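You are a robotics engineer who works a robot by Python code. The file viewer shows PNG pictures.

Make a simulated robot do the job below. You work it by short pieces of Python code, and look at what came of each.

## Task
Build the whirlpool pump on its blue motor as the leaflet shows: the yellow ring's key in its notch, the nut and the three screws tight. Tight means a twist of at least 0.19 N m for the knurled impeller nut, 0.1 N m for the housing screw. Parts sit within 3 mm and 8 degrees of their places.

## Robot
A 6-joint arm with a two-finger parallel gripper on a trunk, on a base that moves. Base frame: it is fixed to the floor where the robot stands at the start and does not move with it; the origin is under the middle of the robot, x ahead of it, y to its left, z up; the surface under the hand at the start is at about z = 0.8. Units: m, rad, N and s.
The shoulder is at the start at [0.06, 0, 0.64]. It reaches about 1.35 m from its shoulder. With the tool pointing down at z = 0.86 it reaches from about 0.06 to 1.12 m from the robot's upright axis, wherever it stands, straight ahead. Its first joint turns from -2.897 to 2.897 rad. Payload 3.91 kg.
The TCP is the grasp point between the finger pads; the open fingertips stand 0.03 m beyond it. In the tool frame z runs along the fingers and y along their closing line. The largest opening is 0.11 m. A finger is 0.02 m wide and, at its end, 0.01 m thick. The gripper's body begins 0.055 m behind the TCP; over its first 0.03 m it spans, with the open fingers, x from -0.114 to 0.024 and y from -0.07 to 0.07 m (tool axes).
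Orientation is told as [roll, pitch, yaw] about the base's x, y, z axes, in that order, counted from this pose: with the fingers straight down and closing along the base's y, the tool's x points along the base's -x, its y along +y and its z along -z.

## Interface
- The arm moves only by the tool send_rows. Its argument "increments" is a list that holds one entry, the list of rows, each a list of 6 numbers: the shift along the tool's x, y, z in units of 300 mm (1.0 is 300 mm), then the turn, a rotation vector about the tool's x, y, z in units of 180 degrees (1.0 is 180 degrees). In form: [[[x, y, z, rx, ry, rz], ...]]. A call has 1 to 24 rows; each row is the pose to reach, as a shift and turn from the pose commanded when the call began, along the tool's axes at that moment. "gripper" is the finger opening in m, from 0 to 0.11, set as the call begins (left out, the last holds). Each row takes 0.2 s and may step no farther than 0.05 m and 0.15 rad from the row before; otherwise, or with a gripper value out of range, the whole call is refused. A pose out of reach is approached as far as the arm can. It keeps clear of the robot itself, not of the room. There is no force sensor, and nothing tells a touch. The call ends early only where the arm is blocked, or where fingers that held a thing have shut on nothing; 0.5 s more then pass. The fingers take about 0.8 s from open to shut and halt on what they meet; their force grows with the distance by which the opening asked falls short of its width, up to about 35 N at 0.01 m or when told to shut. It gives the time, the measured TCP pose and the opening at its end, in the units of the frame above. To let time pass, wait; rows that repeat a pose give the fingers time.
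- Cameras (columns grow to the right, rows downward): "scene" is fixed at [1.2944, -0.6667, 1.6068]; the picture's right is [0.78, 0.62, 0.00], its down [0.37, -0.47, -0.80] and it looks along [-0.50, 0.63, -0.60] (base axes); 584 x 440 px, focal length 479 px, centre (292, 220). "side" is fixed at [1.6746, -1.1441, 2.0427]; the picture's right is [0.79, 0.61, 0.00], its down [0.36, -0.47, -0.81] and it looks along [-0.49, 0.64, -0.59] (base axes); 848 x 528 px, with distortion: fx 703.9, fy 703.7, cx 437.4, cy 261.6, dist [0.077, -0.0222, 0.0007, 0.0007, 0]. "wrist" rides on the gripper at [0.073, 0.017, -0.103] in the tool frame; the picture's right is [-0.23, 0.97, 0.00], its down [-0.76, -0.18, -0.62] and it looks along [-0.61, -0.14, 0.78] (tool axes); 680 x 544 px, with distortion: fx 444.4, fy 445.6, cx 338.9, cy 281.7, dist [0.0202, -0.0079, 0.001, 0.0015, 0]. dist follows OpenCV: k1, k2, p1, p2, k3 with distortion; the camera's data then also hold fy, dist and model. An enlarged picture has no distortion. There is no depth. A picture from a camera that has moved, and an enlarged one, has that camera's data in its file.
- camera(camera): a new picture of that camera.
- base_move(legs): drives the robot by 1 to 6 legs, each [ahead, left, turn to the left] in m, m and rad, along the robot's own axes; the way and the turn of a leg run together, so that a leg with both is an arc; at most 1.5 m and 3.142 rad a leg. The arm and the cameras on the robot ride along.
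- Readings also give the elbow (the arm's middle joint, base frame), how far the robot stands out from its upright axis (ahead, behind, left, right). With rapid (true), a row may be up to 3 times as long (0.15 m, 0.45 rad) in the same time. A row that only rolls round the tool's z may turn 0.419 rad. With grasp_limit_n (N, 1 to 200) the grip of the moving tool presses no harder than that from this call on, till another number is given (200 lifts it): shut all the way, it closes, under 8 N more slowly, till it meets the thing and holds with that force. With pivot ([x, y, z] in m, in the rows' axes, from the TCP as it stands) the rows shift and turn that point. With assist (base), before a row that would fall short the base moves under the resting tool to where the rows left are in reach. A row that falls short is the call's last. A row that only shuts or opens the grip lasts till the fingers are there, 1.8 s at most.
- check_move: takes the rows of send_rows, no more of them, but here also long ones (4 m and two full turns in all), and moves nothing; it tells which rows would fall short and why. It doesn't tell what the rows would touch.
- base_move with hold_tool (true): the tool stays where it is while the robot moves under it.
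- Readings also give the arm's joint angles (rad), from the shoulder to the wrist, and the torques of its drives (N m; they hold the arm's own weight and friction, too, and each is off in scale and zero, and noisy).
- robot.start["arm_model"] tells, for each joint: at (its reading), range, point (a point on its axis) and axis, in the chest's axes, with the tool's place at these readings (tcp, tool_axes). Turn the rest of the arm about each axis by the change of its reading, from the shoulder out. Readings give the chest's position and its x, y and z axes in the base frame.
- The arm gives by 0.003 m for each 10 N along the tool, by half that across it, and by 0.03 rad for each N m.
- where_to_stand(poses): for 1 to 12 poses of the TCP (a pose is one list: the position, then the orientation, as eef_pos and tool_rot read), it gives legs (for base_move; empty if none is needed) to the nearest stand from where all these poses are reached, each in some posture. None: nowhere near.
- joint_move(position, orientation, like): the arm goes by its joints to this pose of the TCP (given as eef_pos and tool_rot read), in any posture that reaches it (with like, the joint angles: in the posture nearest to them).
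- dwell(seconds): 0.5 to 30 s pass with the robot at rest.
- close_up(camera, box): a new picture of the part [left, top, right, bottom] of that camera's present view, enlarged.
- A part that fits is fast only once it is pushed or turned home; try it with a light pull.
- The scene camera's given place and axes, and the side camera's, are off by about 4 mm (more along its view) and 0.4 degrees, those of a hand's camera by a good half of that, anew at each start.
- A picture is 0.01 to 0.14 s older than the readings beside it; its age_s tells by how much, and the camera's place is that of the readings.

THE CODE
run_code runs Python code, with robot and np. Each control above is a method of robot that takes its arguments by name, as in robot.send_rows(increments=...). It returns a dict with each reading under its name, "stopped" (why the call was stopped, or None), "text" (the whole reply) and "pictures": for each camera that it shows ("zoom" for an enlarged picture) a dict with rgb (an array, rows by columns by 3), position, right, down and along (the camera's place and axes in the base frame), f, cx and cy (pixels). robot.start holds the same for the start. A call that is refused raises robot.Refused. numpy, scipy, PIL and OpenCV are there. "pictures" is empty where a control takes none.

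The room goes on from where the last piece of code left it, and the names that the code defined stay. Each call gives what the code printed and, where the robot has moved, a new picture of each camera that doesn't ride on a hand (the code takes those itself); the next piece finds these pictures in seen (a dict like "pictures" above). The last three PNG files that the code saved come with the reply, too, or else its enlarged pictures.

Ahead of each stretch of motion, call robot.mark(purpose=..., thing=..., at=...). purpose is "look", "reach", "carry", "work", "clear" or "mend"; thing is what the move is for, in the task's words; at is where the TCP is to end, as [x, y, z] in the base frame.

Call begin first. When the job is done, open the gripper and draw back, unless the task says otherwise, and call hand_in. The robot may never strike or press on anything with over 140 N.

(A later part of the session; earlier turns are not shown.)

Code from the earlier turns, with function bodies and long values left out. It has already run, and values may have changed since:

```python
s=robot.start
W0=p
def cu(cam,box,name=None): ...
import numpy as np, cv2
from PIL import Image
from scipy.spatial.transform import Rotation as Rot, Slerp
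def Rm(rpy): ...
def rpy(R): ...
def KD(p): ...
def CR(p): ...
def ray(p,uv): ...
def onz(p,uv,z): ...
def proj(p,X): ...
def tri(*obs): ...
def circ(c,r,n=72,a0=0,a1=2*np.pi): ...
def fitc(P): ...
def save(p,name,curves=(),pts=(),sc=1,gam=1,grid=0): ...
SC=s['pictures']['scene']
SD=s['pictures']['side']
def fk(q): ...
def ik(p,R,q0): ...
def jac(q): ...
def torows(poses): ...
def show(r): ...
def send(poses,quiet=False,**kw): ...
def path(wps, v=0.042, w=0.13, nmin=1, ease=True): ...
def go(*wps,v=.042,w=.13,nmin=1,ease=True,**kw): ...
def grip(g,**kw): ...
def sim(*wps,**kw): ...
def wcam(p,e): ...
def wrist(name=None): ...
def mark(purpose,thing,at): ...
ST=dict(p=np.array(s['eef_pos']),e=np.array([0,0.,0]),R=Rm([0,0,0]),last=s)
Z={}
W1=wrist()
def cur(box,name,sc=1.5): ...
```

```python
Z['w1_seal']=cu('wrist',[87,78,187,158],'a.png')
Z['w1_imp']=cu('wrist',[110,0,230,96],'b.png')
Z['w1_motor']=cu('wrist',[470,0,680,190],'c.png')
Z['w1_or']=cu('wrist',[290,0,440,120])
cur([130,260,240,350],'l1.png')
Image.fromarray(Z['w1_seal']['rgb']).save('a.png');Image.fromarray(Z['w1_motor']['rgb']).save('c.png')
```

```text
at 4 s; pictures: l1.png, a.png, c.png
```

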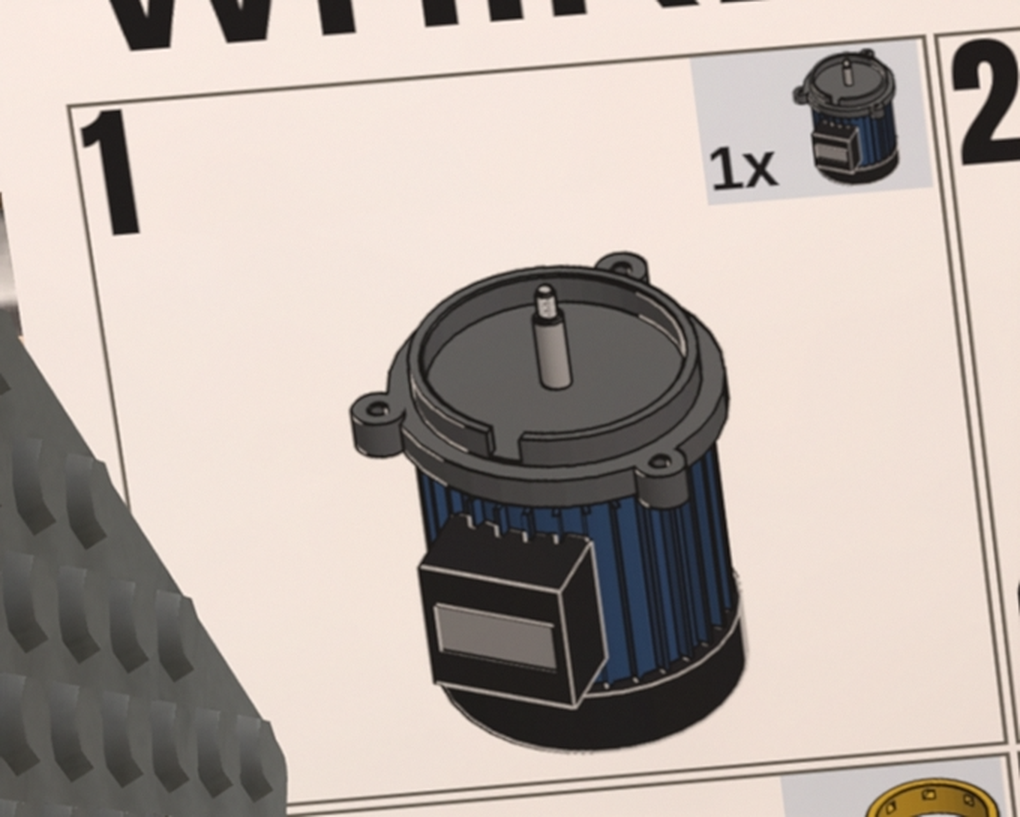

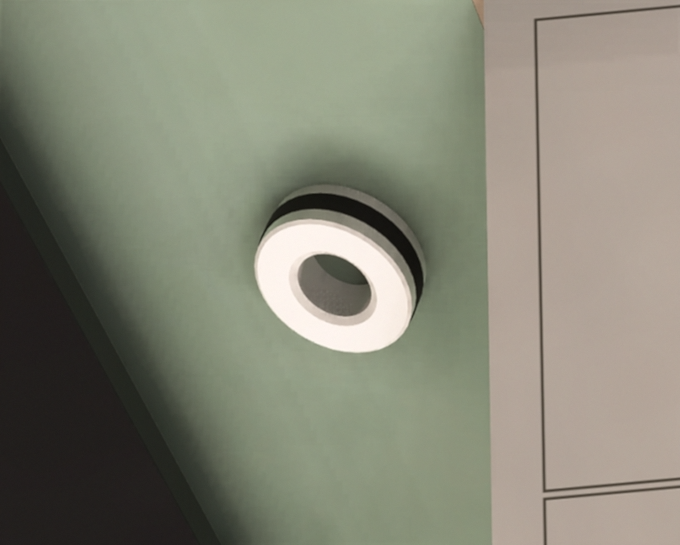

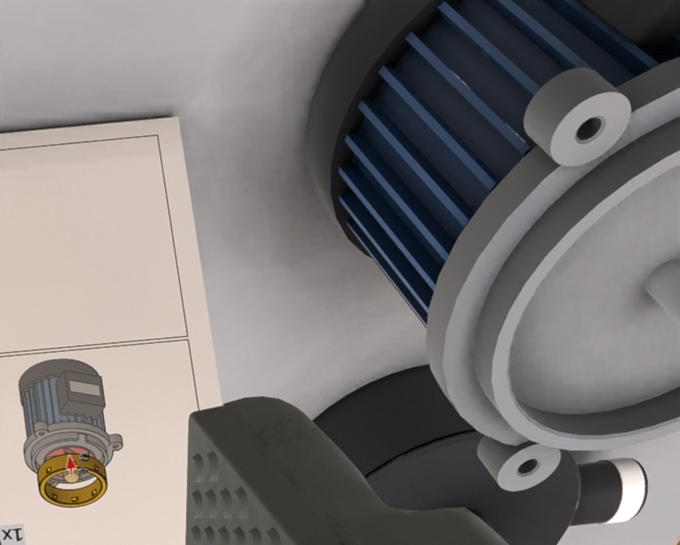

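```python
r=ST['last'];R1=Rm(r['tool_rot']);print(R1.T@(W1['position']-r['eef_pos']),R1.T@W1['along'],R1.T@W1['right'])
def zoomat(cam,X,k=6,ref=None):
    P={'scene':SC,'side':SD}.get(cam) or ref or wrist()
    u,v=proj(P,X)[0];h,w=P['rgb'].shape[:2];bw,bh=w/k,h/k
    l=min(max(u-bw/2,0),w-bw);t=min(max(v-bh/2,0),h-bh)
    return cu(cam,[int(round(l)),int(round(t)),int(round(l+bw)),int(round(t+bh))])
def crop(p,X,half=50,sc=3,uv=None):
    u,v=proj(p,X)[0] if uv is None else uv
    l,t=int(round(u))-half,int(round(v))-half
    im=np.array(Image.fromarray(p['rgb']).crop((l,t,l+2*half,t+2*half)).resize((2*half*sc,)*2,Image.BICUBIC))
    q=dict(p);q['rgb']=im;q['f']=p['f']*sc
    if 'fy' in p:q['fy']=p['fy']*sc
    q['cx']=(p['cx']-l)*sc;q['cy']=(p['cy']-t)*sc
    return q
print('lugA',tri((Z['w0_motor'],(65,57)),(Z['w1_motor'],(588,129))))
print('lugB',tri((Z['w0_motor'],(417.5,467.5)),(Z['w1_motor'],(527.5,467))))
print('leafBL',tri((Z['w0_motor'],(76,244)),(Z['w1_motor'],(158,135))))
for k in Z: print(k,{a:b for a,b in Z[k].items() if a in('f','cx','cy','fy')},Z[k]['rgb'].shape)
Z['sc_motor']=zoomat('scene',[.57,.133,.96]);save(Z['sc_motor'],'a.png',sc=2)
Z['sd_motor']=zoomat('side',[.57,.133,.96]);save(Z['sd_motor'],'b.png',sc=2)
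```

```text
[ 0.0726  0.0167 -0.1037] [-0.6071 -0.1423  0.7818] [-0.2282  0.9736  0.0001]
lugA (array([0.5314, 0.075 , 0.952 ]), [0.000410845962345904, 0.00041084596234577014])
lugB (array([0.6488, 0.1302, 0.9524]), [0.0002507199284760927, 0.00025071992847612524])
leafBL (array([0.5977, 0.0114, 0.8098]), [0.00042256898833730567, 0.0004225689883373213])
w0_motor {'f': 1260.8, 'cx': 464.4, 'cy': 797.9} (545, 680, 3)
w0_hous {'f': 1247.9, 'cx': 44.2, 'cy': 493.9} (545, 680, 3)
w0_shaft {'f': 3265.2, 'cx': 625.9, 'cy': 1801.1} (545, 680, 3)
w0_screws {'f': 3023.6, 'cx': 876.4, 'cy': 148.7} (545, 680, 3)
w1_seal {'f': 3038.7, 'cx': 1716.3, 'cy': 1385.3} (545, 680, 3)
w1_imp {'f': 2531.2, 'cx': 1298.6, 'cy': 1594.1} (545, 680, 3)
w1_motor {'f': 1286.3, 'cx': -335.4, 'cy': 807.6} (545, 680, 3)
w1_or {'f': 2021.3, 'cx': 222.3, 'cy': 1274.1} (545, 680, 3)
at 4 s; pictures: a.png, b.png
```

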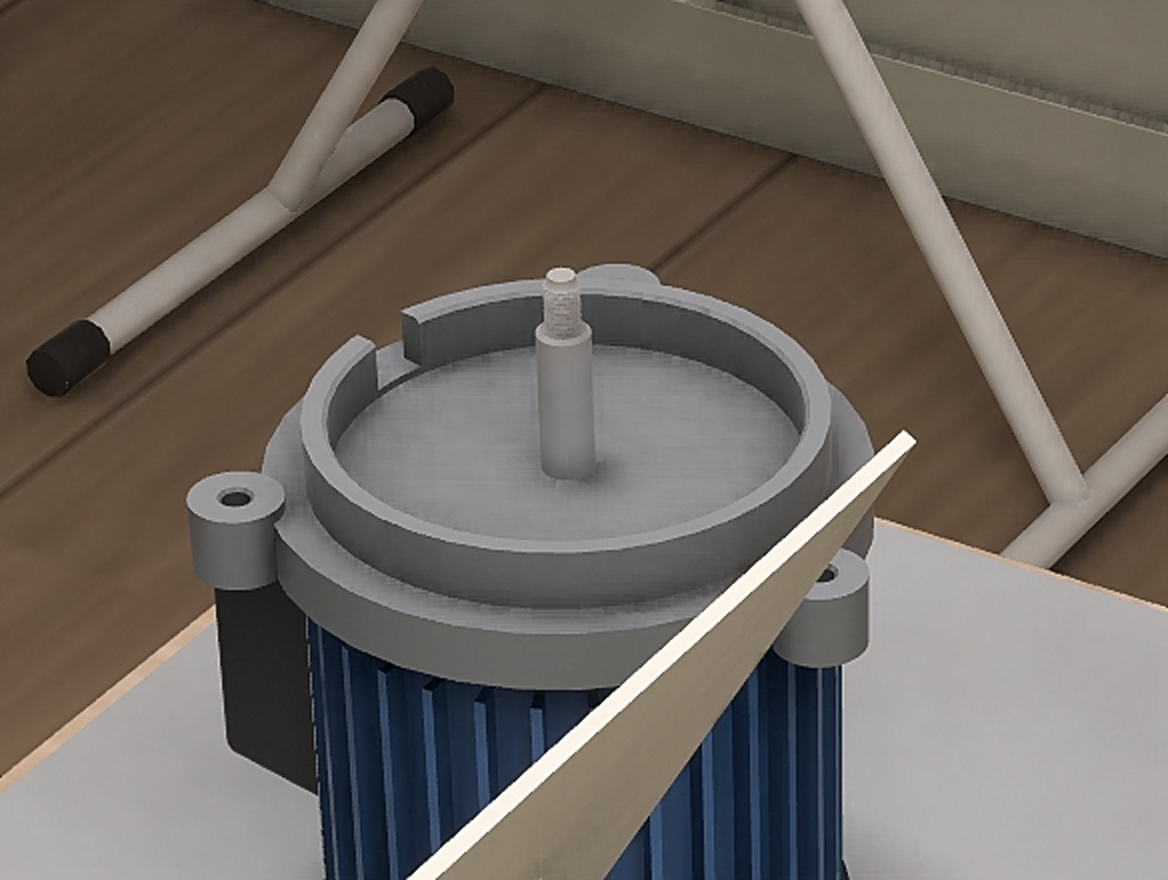

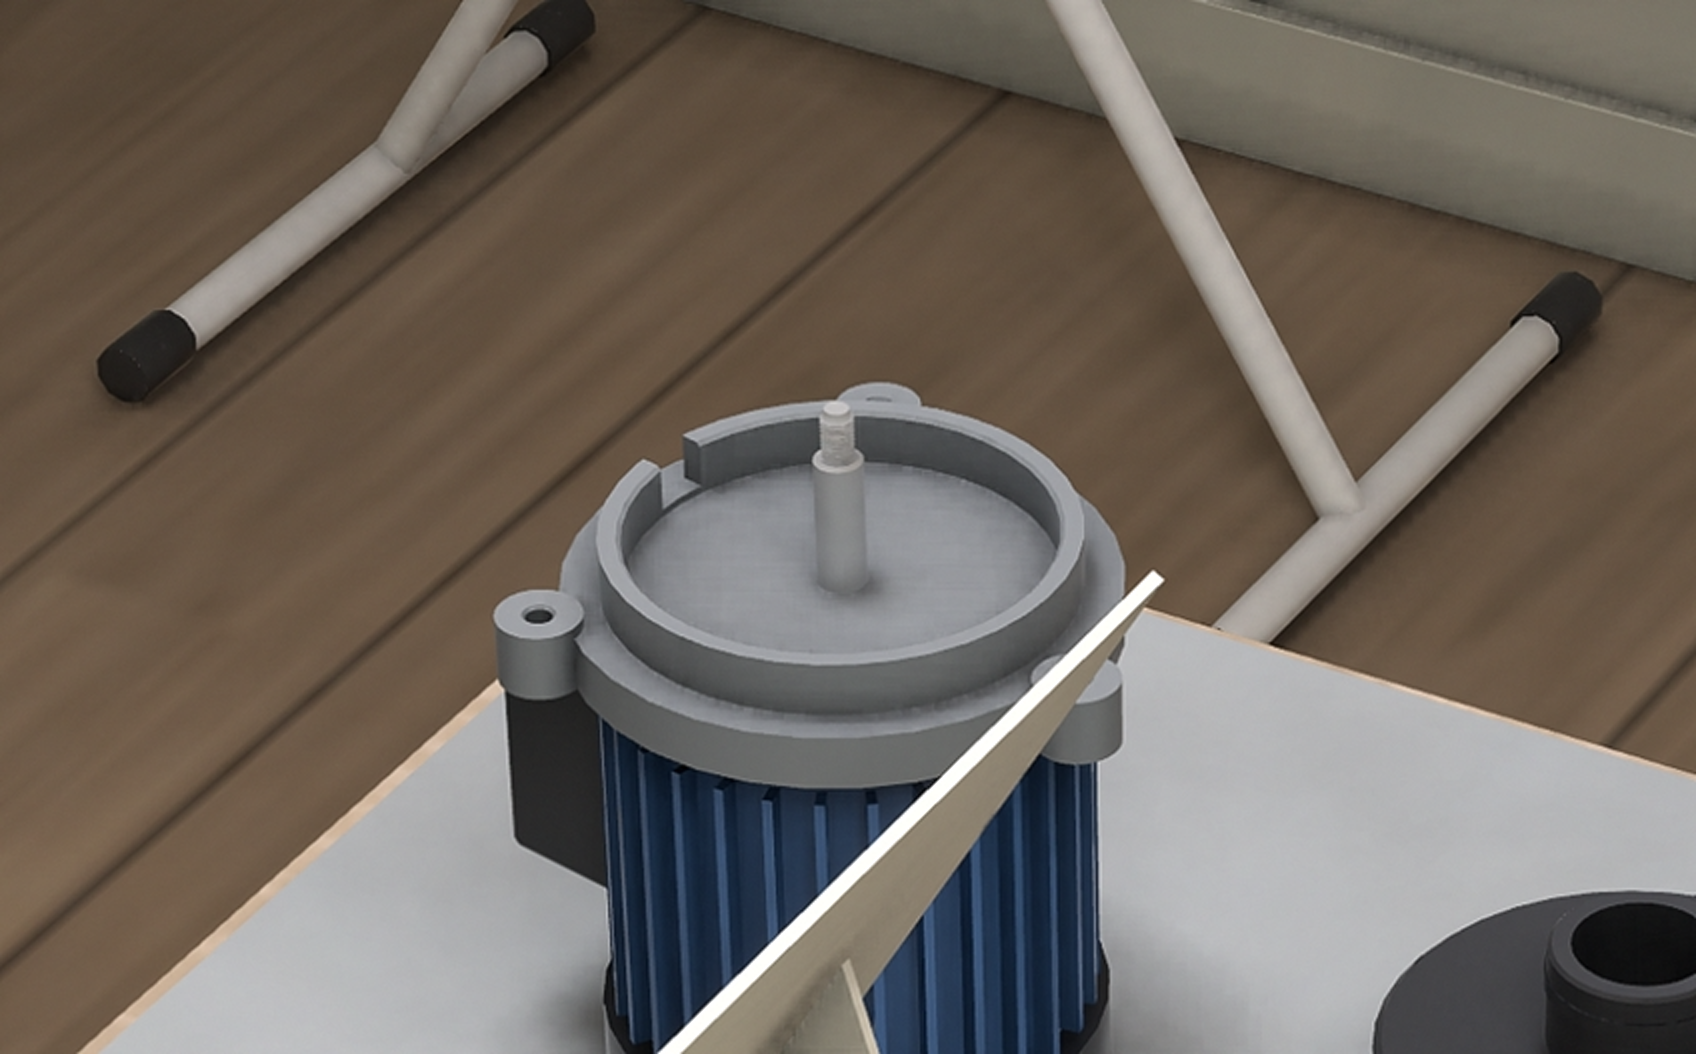

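```python
T=dict(seal=[.70,-.44,.81],imp=[.56,-.38,.82],hous=[.76,.21,.85],screws=[.885,-.03,.82],nut=[.852,.333,.81],ring=[.91,-.225,.815],sd=[.88,.19,.81],oring=[.51,-.165,.82])
for k,X in T.items():
    Z['sc_'+k]=zoomat('scene',X);Z['sd_'+k]=zoomat('side',X)
def mont(ps,name,nc=3):
    ims=[p['rgb'] if isinstance(p,dict) else p for p in ps];h=max(i.shape[0] for i in ims);w=max(i.shape[1] for i in ims)
    M=np.zeros((h*((len(ims)+nc-1)//nc),w*min(nc,len(ims)),3),np.uint8)
    for i,im in enumerate(ims): M[i//nc*h:i//nc*h+im.shape[0],i%nc*w:i%nc*w+im.shape[1]]=im
    Image.fromarray(M).save(name)
C1=[crop(Z[c+'_'+k],T[k],125,2) for c in('sc','sd') for k in('seal','imp','screws')]
mont(C1,'a.png')
C2=[crop(Z[c+'_'+k],T[k],200,2) for c in('sc','sd') for k in('hous',)]
mont(C2,'b.png')
mont([Z['w1_imp'],Z['w0_screws']],'c.png')
```

```text
at 4 s; pictures: a.png, b.png, c.png
```

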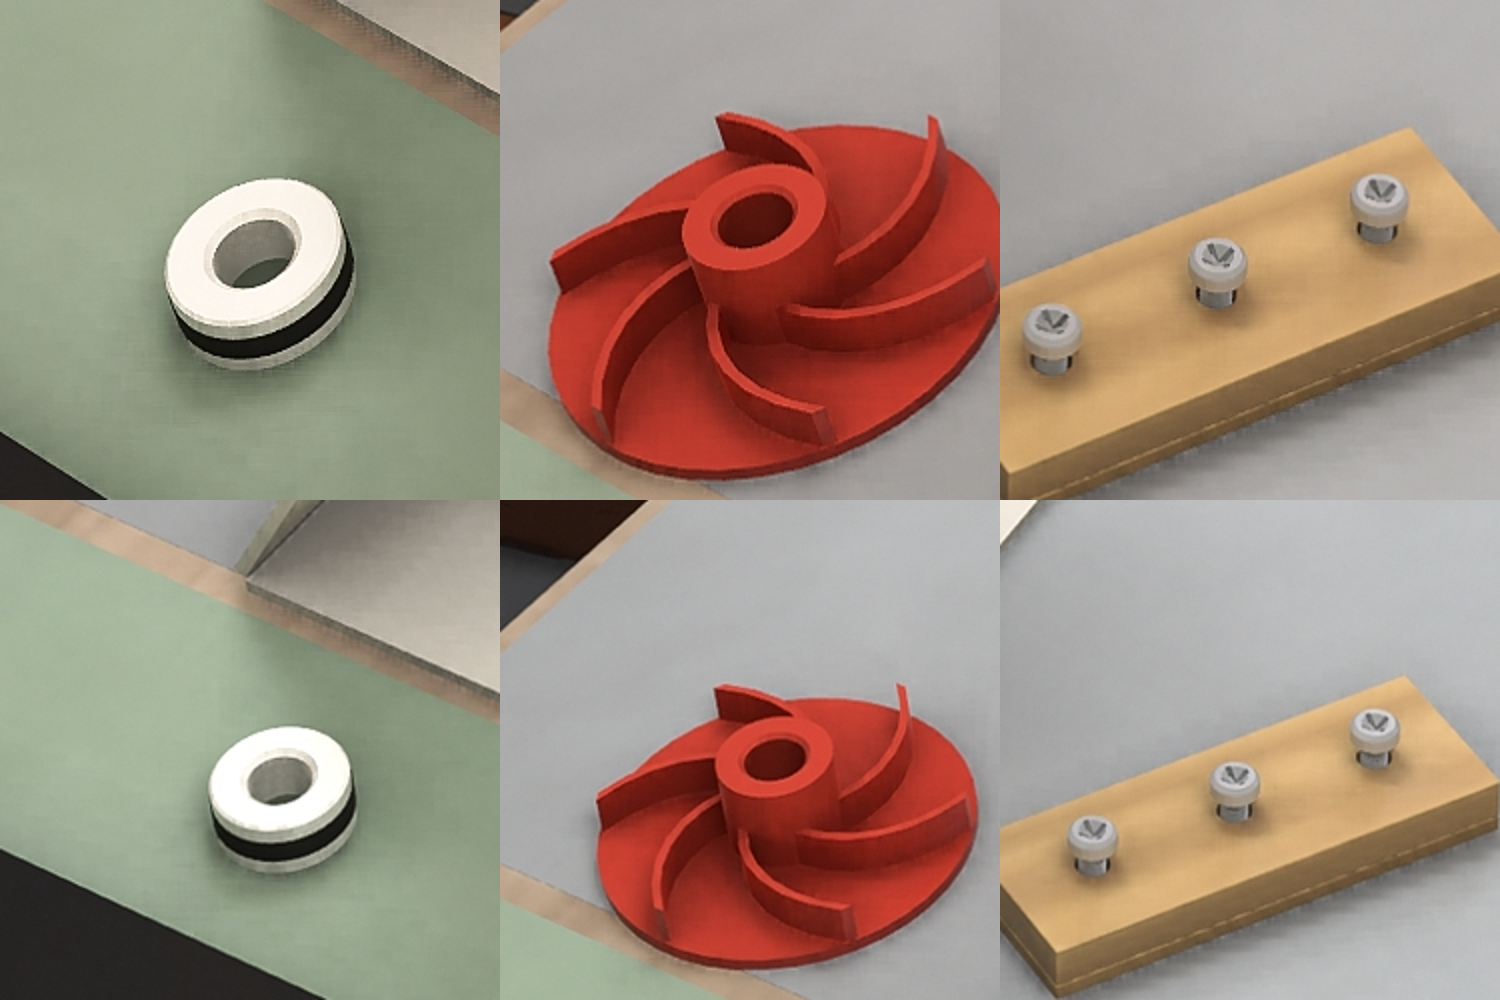

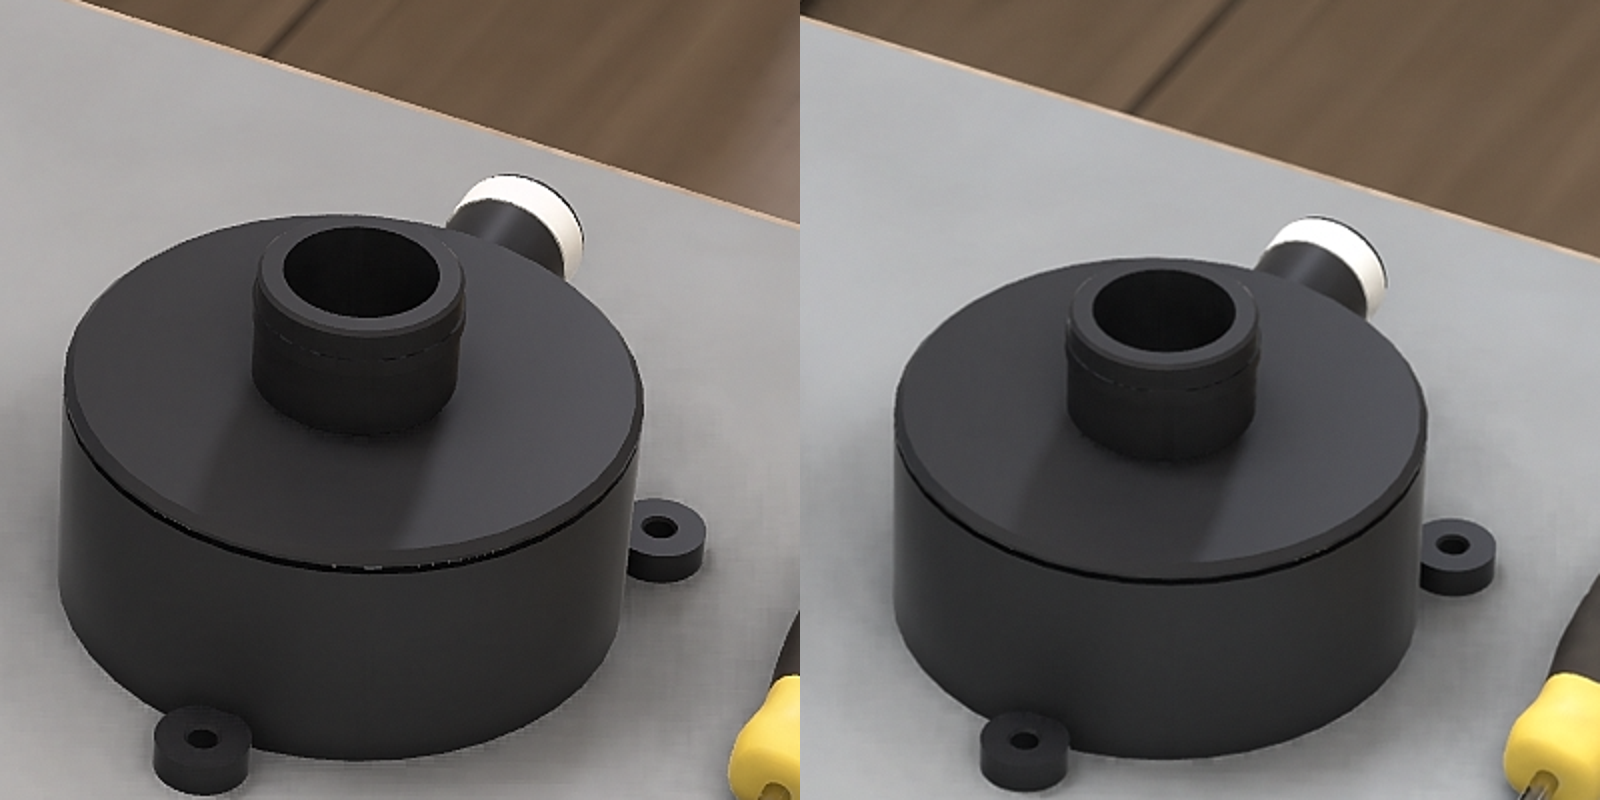

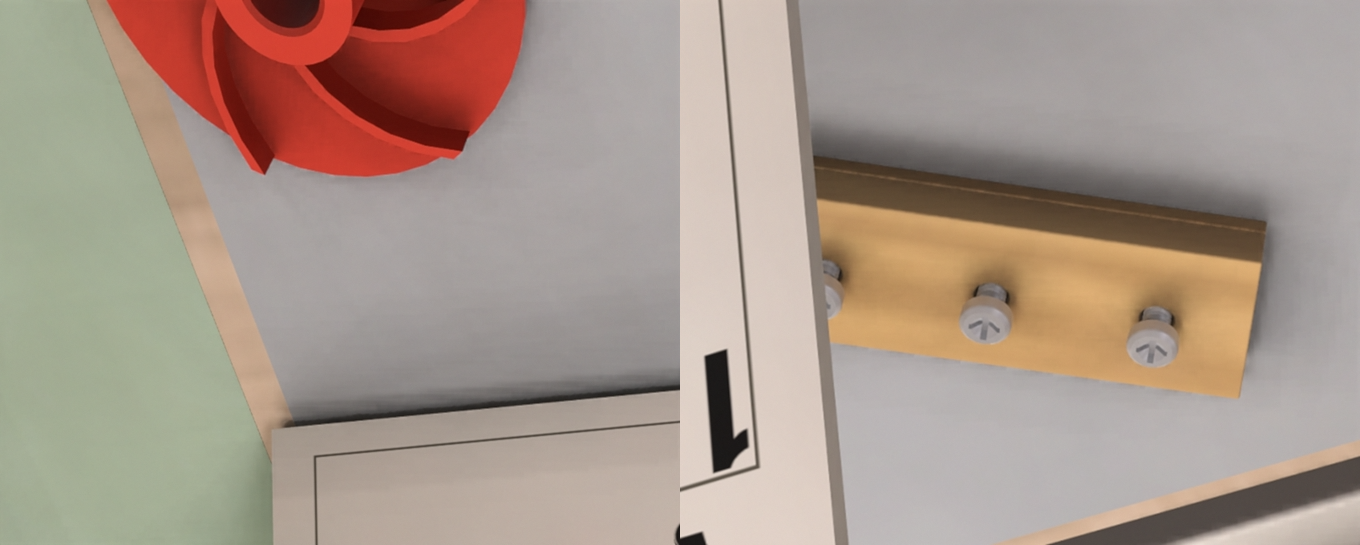

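```python
open('ba.py','w').write('''
from scipy.optimize import least_squares
MP=np.array([.073,.017,-.103]);_m=dict(right=[-.2277,.9737,0],down=[-.7614,-.178,-.6234],along=[-.607,-.142,.7819]);MR=CR(_m)
def newstop(name,pic,r=None):
    r=r or ST['last']
    Ra=Rm(r['tool_rot']);Rb=CR(pic)@MR.T
    R=Rot.from_matrix([Ra,Rb]).mean().as_matrix()
    pa=np.array(r['eef_pos']);pb=pic['position']-Rb@MP
    STOP[name]=((pa+pb)/2,R);print('stop',name,(pa+pb)/2,rpy(R),'diff',(pa-pb)*1000,Rot.from_matrix(Ra@Rb.T).as_rotvec())
def rv(v): return cv2.Rodrigues(np.array(v,float))[0]
def toolpose(g,P=None):
    P=PAR if P is None else P
    d=P.get(g,np.zeros(6));p,R=STOP[g];return p+d[:3],rv(d[3:])@R
def campose(g,P=None):
    P=PAR if P is None else P
    if g in('sc','sd'):
        c=SC if g=='sc' else SD;d=P.get(g,np.zeros(6));return c['position']+CR(c)@d[:3],CR(c)@rv(d[3:])
    p,R=(np.zeros(3),np.eye(3)) if g=='tool' else toolpose(g,P)
    m=P.get('mount',np.zeros(6));return p+R@(MP+m[:3]),R@MR@rv(m[3:])
def cal(pic,g):
    o,R=campose(g);q=dict(pic);q['position']=o;q['right'],q['down'],q['along']=R.T
    k=1+PAR.get('f_'+(g if g in('sc','sd') else 'w'),[0])[0];q['f']=pic['f']*k
    if 'fy' in q:q['fy']=pic['fy']*k
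    return q
def ob(name,g,pic,uv,sig=1.5):
    K,D=KD(pic);n=cv2.undistortPoints(np.array([[uv]],float),K,D)[0,0]
    OBS[(name,g)]=(n,max(sig/pic['f'],3e-4))
def solve(verbose=True):
    names=sorted({n for n,g in OBS if sum(1 for a,b in OBS if a==n)>1 or n in PTS})
    for n in names:
        if n not in PTS:
            A=np.zeros((3,3));b=np.zeros(3)
            for (a,g),(u,_) in OBS.items():
                if a==n:
                    o,R=campose(g);d=R@np.r_[u,1];d/=np.linalg.norm(d);M=np.eye(3)-np.outer(d,d);A+=M;b+=M@o
            PTS[n]=np.linalg.solve(A,b)
    gs=sorted({g for n,g in OBS if g!='tool'})+['mount','f_sc','f_sd','f_w']
    sg={g:np.array([.003,.003,.006,.005,.005,.005]) if g in('sc','sd') else np.array([.002]*3+[.003]*3) if g=='mount' else np.array([.002]) if g[:2]=='f_' else np.array([.0005]*3+[.0015]*3) for g in gs}
    x0=np.concatenate([PAR.get(g,0*sg[g])/sg[g] for g in gs]+[PTS[n]*1000 for n in names])
    ol=[(n,g,u,s_) for (n,g),(u,s_) in OBS.items() if n in names]
    def un(x):
        P={};i=0
        for g in gs: k=len(sg[g]);P[g]=x[i:i+k]*sg[g];i+=k
        return P,{n:x[i+3*j:i+3*j+3]/1000 for j,n in enumerate(names)},i
    def f(x):
        P,X,i=un(x);cp={g:campose(g,P) for g in {o[1] for o in ol}};res=[]
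        for n,g,u,s_ in ol:
            o,R=cp[g];c=(X[n]-o)@R;res.append((c[:2]/c[2]*(1+P['f_'+(g if g in('sc','sd') else 'w')][0])-u)/s_)
        return np.concatenate(res+[x[:i]]+[np.atleast_1d(c(X,P)) for c in CON.values()])
    r=least_squares(f,x0,loss='soft_l1',f_scale=2);P,X,i=un(r.x);PAR.update(P);PTS.update(X)
    sd=np.sqrt(np.diag(np.linalg.pinv(r.jac.T@r.jac)))
    print('rms',np.sqrt(np.mean(r.fun[:2*len(ol)]**2)),[(o[0],o[1],r.fun[2*j:2*j+2].round(1).tolist()) for j,o in enumerate(ol) if np.abs(r.fun[2*j:2*j+2]).max()>2.5])
    k=sum(len(sg[g]) for g in gs[:gs.index('mount')]);print('mount',P['mount']*1000,'+-',(sd[k:k+6]*sg['mount']*1000).round(2))
    for j,n in enumerate(names):
        if verbose is True or (verbose and n in verbose): print(n,X[n],sd[i+3*j:i+3*j+3].round(1))
''')
STOP={};PAR={};OBS={};PTS={};CON={}
exec(open('ba.py').read())
exec(open('h.py').read().replace("((proj(p,c)+.5)*sc-.5)","(proj(p,c)*sc-.5)").replace("((proj(p,x)[0]+.5)*sc-.5)","(proj(p,x)[0]*sc-.5)"))
newstop('w0',W0,s);newstop('w1',W1)
ob('lugA','w0',Z['w0_motor'],(65,57));ob('lugA','w1',Z['w1_motor'],(588,129));ob('lugA','sc',Z['sc_motor'],(235/2,497/2));ob('lugA','sd',Z['sd_motor'],(538/2,614/2))
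ob('lugB','w0',Z['w0_motor'],(417.5,467.5));ob('lugB','w1',Z['w1_motor'],(527.5,467));ob('lugB','sc',Z['sc_motor'],(821/2,573/2),2)
ob('tip','w0',Z['w0_shaft'],(307,376.5));ob('tip','sc',Z['sc_motor'],(561/2,275/2));ob('tip','sd',Z['sd_motor'],(836.5/2,408/2))
ob('leafBL','w0',Z['w0_motor'],(76,244));ob('leafBL','w1',Z['w1_motor'],(158,135))
ob('seal','w1',Z['w1_seal'],(333,288));ob('seal','sc',C1[0],(254,249),3);ob('seal','sd',C1[3],(280,276),3)
ob('imp','sc',C1[1],(254,216),3);ob('imp','sd',C1[4],(274,256),3)
ob('s3','sc',C1[2],(379.5,191),3);ob('s3','sd',C1[5],(375,222),3);ob('s3','w0',Z['w0_screws'],(471.5,351))
ob('s2','sc',C1[2],(218,256),3);ob('s2','sd',C1[5],(235,276),3);ob('s2','w0',Z['w0_screws'],(305,327))
ob('blk','sc',C1[2],(410,127),3);ob('blk','sd',C1[5],(405,176),3);ob('blk','w0',Z['w0_screws'],(580,262))
ob('inlet','sc',C2[0],(361,271),3);ob('inlet','sd',C2[1],(362.5,310),3);ob('inlet','w0',Z['w0_hous'],(262,324))
ob('hl1','sc',C2[0],(201,737),3);ob('hl1','sd',C2[1],(224,739),3);ob('hl1','w0',Z['w0_hous'],(78,290))
ob('vane','w1',Z['w1_imp'],(264,174),3);ob('vane','sc',C1[1],(322,408),5);ob('vane','sd',C1[4],(350,407),5)
ob('leafTL','w0',W0,(235.5,364.5),1);ob('leafTL','w1',W1,(680-123,544-243),1);ob('leafTL','sc',Z['sc_motor'],(904/2,430/2));ob('leafTL','sd',Z['sd_motor'],(1153/2,570/2))
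solve();print(PAR)
```

```text
stop w0 [0.5785 0.1596 1.1895] [-0.      0.0021  0.0012] diff [-1.7046 -1.2961  1.354 ] [ 0.     -0.0001 -0.0003]
stop w1 [ 0.4792 -0.2195  1.249 ] [ 0.003  -0.2211  0.2997] diff [-0.3747  0.2609 -0.7729] [-0.0001  0.0001  0.0005]
rms 0.15263241794103904 []
mount [ 0.8179 -0.8404 -0.4551 -0.357  -0.5816  0.1175] +- [1.89 1.9  1.8  2.63 2.17 2.19]
blk [0.8929 0.0212 0.8116] [2.  2.2 2.6]
hl1 [0.7728 0.1283 0.8066] [2.1 2.3 2.7]
imp [ 0.5632 -0.3729  0.8201] [4.2 2.9 4.5]
inlet [0.7599 0.2004 0.8843] [2.  2.2 2.5]
leafBL [0.5964 0.0096 0.8107] [2.2 2.2 2.7]
leafTL [0.7416 0.0386 1.0654] [1.8 2.  2.1]
lugA [0.5302 0.0731 0.9526] [2.  2.1 2.3]
lugB [0.6479 0.1285 0.9526] [2.  2.1 2.4]
s2 [ 0.8889 -0.0368  0.8216] [2.  2.2 2.6]
s3 [ 0.903  -0.0048  0.8219] [2.  2.2 2.6]
seal [ 0.7079 -0.4369  0.8101] [2.3 2.2 2.5]
tip [0.5751 0.131  0.9976] [1.9 2.  2.3]
vane [ 0.6    -0.3869  0.8096] [2.3 2.2 2.5]
{'sc': array([ 0.0023,  0.0002,  0.0047, -0.0038,  0.0027, -0.0011]), 'sd': array([-0.0003,  0.0003,  0.0002,  0.0013,  0.002 ,  0.0044]), 'w0': array([-0.0001,  0.    ,  0.    ,  0.0003, -0.    , -0.    ]), 'w1': array([ 0.    , -0.0001,  0.    , -0.0003, -0.0001, -0.0002]), 'mount': array([ 0.0008, -0.0008, -0.0005, -0.0004, -0.0006,  0.0001]), 'f_sc': array([0.0005]), 'f_sd': array([0.0001]), 'f_w': array([-0.0001])}
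at 4 s; pictures: none, as the robot has not moved
```

```python
def zaxis(p,uv,c,r=0):
    # height where the ray meets the near side of a vertical cylinder (r=0: closest to the axis)
    o,d=ray(p,uv);w=o[:2]-np.array(c)[:2];a=d[:2]@d[:2];b=w@d[:2];t=-b/a
    if r: t-=np.sign(r)*np.sqrt(max(0,b*b-a*(w@w-r*r)))/a
    X=o+t*d;return X[2],np.linalg.norm(X[:2]-np.array(c)[:2])
q=cal(C1[0],'sc');c=PTS['seal']
print('seal R',[np.linalg.norm(onz(q,uv,c[2]-.001)-c) for uv in[(164,275),(343,222)]],'bore',np.linalg.norm(onz(q,(214,262),c[2]-.001)-c),'bottom',zaxis(q,(270,368),c,.015))
m=cal(Z['sc_motor'],'sc');c=PTS['tip']
for n,uv,r_ in[('thread L',(543,310),0),('thread R',(580,310),0),('shaft L',(537,380),0),('shaft R',(593,380),0),('shoulder',(564,347),.006),('floor',(568,479),.006),('rim outer near top',(570,552),.056),('rim outer near bottom',(570,607),.056),('flange edge',(570,633),.065),('rimL',(301,415),0),('rimR',(831,405),0),('rim inner L',(328,415),0),('flangeL',(262,470),0)]:
    print(n,np.round(zaxis(m,np.array(uv)/2,c,r_),4))
for uv in[(359,335),(376,346),(401,313),(419,323)]: 
    X=onz(m,np.array(uv)/2,.964)-c;print(X,np.degrees(np.arctan2(X[1],X[0])),np.hypot(*X[:2]))
for n in('lugA','lugB'): X=PTS[n]-c;print(n,np.degrees(np.arctan2(X[1],X[0])),np.hypot(*X[:2]))
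p,R=toolpose('w1')
Z['sc_f1']=zoomat('scene',p,4);Z['sd_f1']=zoomat('side',p,4)
def fing(p,R,g):
    return [np.array([p+R@np.array([x,sg*(g/2+y),z]) for x,y,z in[(-.01,0,-.03),(-.01,0,.03),(.01,0,.03),(.01,.01,.03),(-.01,.01,.03),(-.01,0,.03),(.01,0,.03),(.01,0,-.03)]]) for sg in(1,-1)]
save(cal(Z['sc_f1'],'sc'),'a.png',fing(p,R,.11),sc=2);save(cal(Z['sd_f1'],'sd'),'b.png',fing(p,R,.11),sc=2);save(cal(W1,'w1'),'c.png',fing(p,R,.11),sc=2)
```

```text
seal R [np.float64(0.01400646656422919), np.float64(0.013767361161894889)] bore 0.0063976818139237475 bottom (np.float64(0.7993674528069076), np.float64(0.014999999999999902))
thread L [0.9892 0.0041]
thread R [0.9889 0.0038]
shaft L [0.9719 0.006 ]
shaft R [0.9715 0.0061]
shoulder [0.9834 0.006 ]
floor [0.9503 0.006 ]
rim outer near top [0.9632 0.056 ]
rim outer near bottom [0.9495 0.056 ]
flange edge [0.9488 0.065 ]
rimL [0.9669 0.0573]
rimR [0.9651 0.0575]
rim inner L [0.9663 0.0515]
flangeL [0.954  0.0665]
[-0.0572 -0.0042 -0.0336] -175.8370479244713 0.05738278560226075
[-0.051  -0.0054 -0.0336] -174.00396750265236 0.05130947137625654
[-0.0565  0.0088 -0.0336] 171.11962254738765 0.05719443212311937
[-0.0504  0.0081 -0.0336] 170.91926842329005 0.05103322330333859
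lugA -127.77572895612484 0.07329761333645511
lugB -1.9972031465032456 0.07284008404413105
at 4 s; pictures: a.png, b.png, c.png
```

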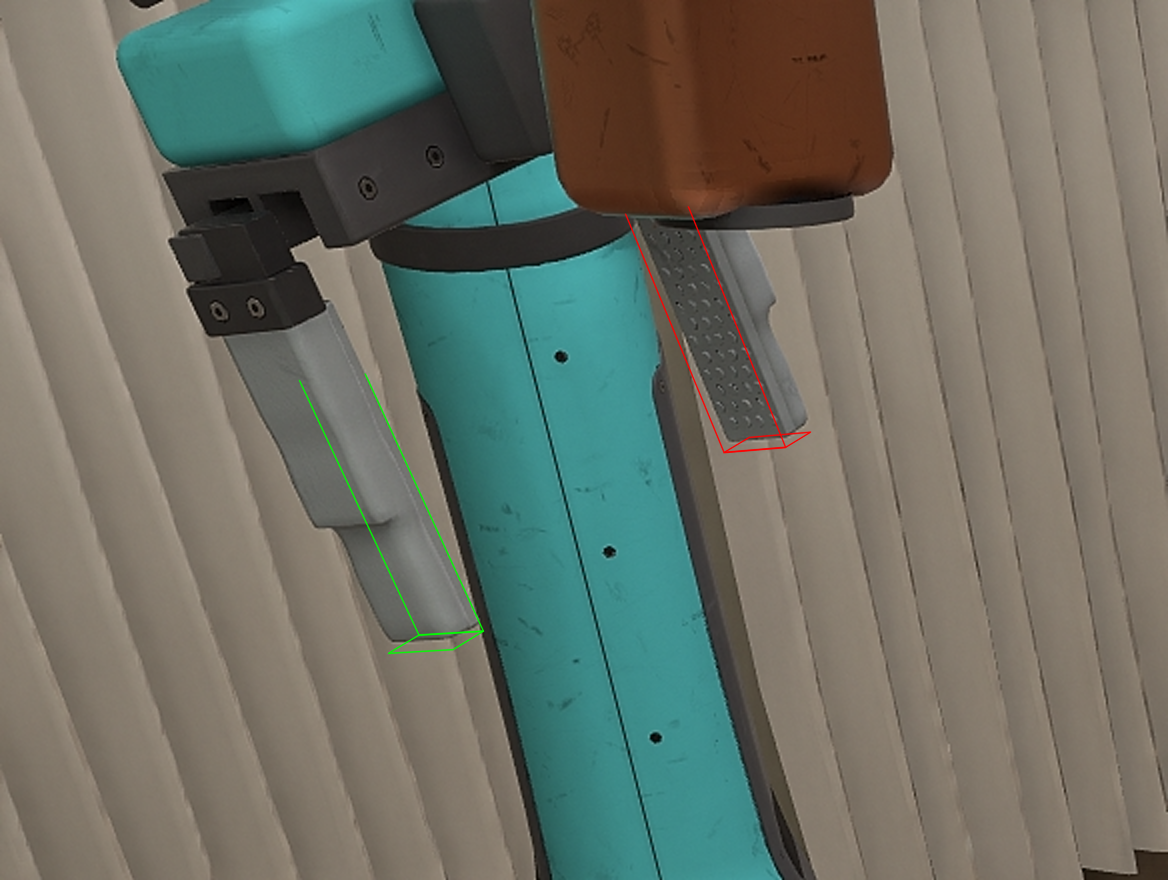

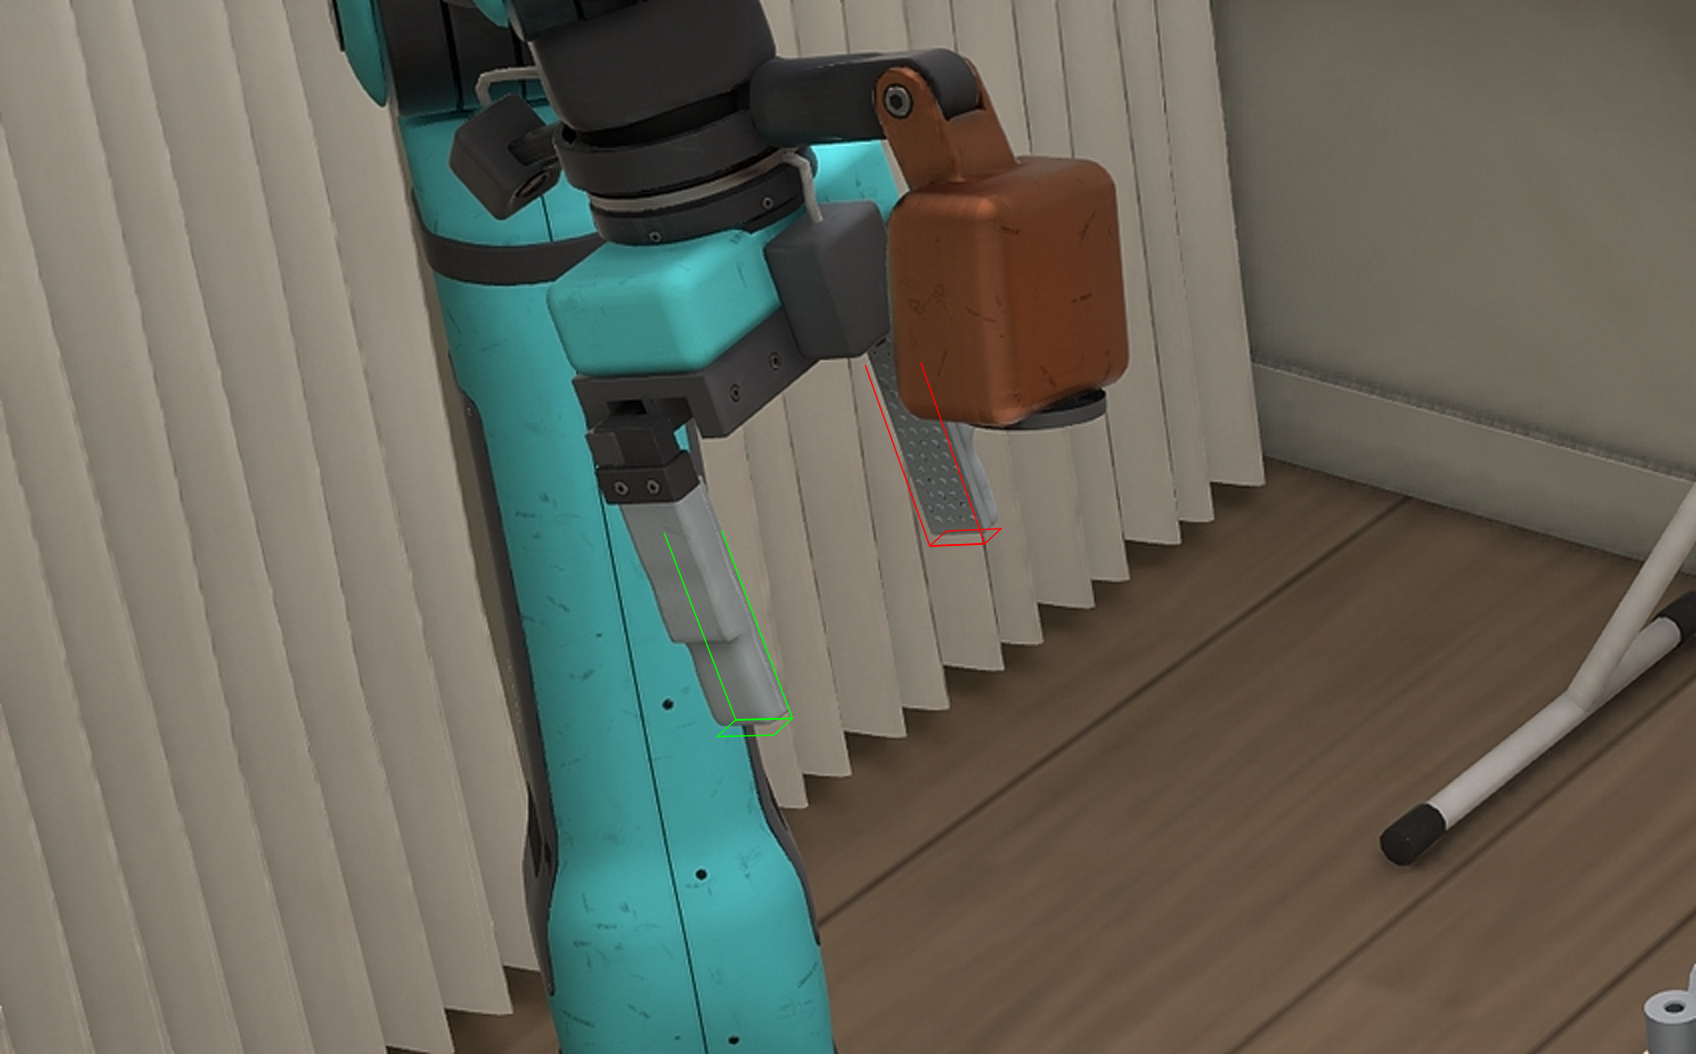

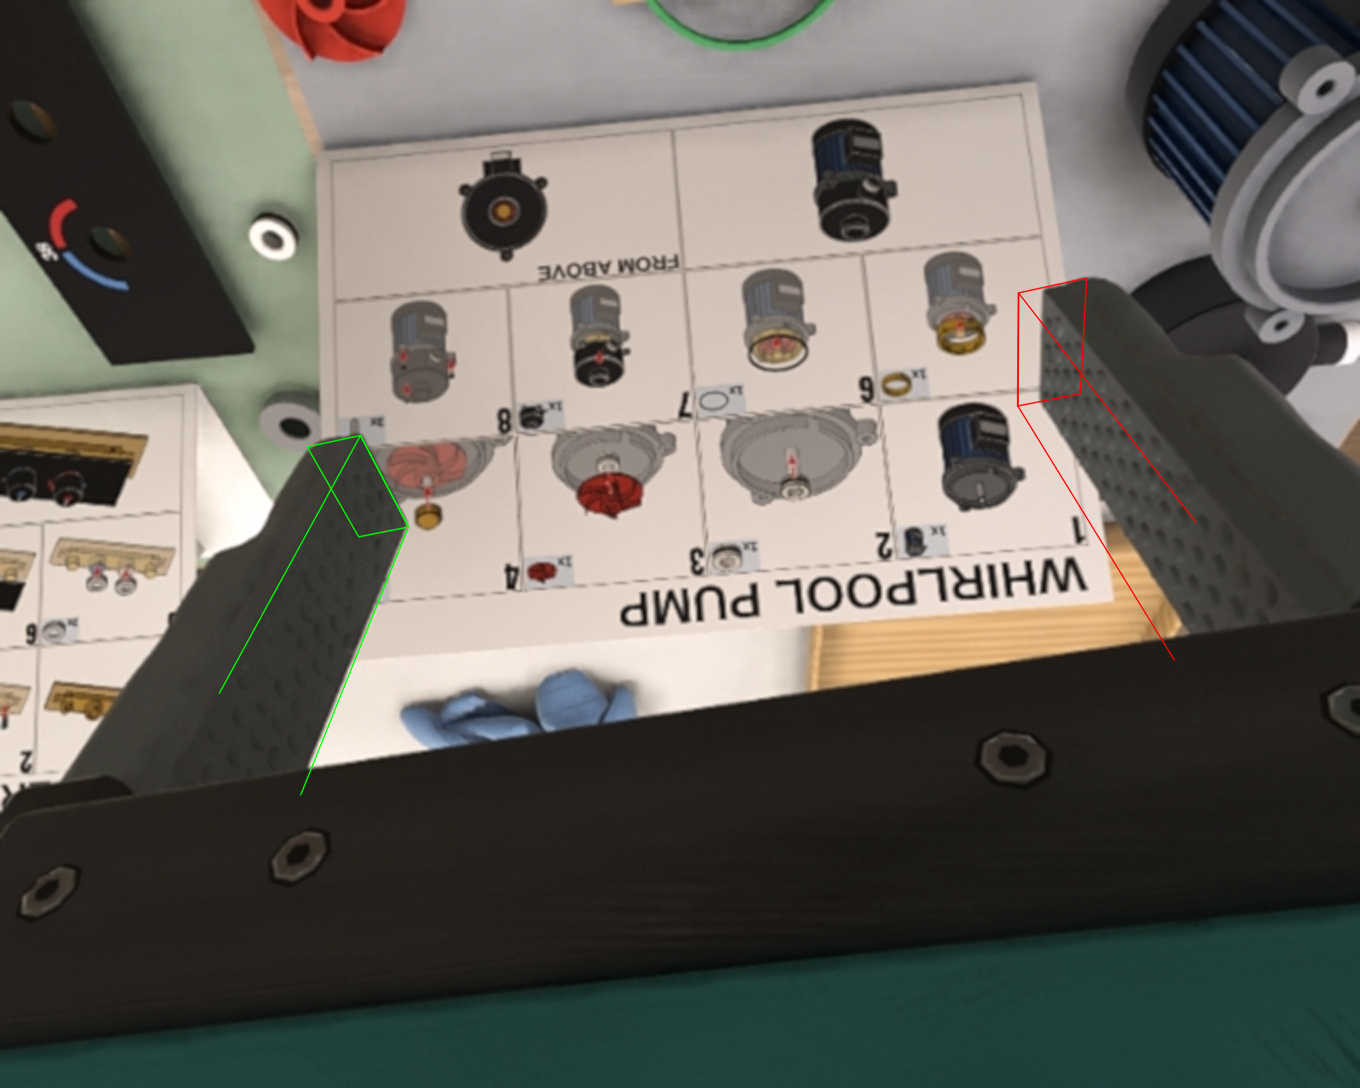

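```python
Z['fL']=cu('wrist',[130,195,240,283]);Z['fR']=cu('wrist',[480,125,590,213])
mont([Z['fL'],Z['fR']],'a.png')
Z['bL']=cu('wrist',[0,360,200,520]);Z['bR']=cu('wrist',[480,290,680,450])
mont([Z['bL'],Z['bR']],'b.png')
Z['sc_f1b']=zoomat('scene',p+R@[0,0,.02],6);save(Z['sc_f1b'],'c.png',sc=2)
```

```text
at 4 s; pictures: a.png, b.png, c.png
```

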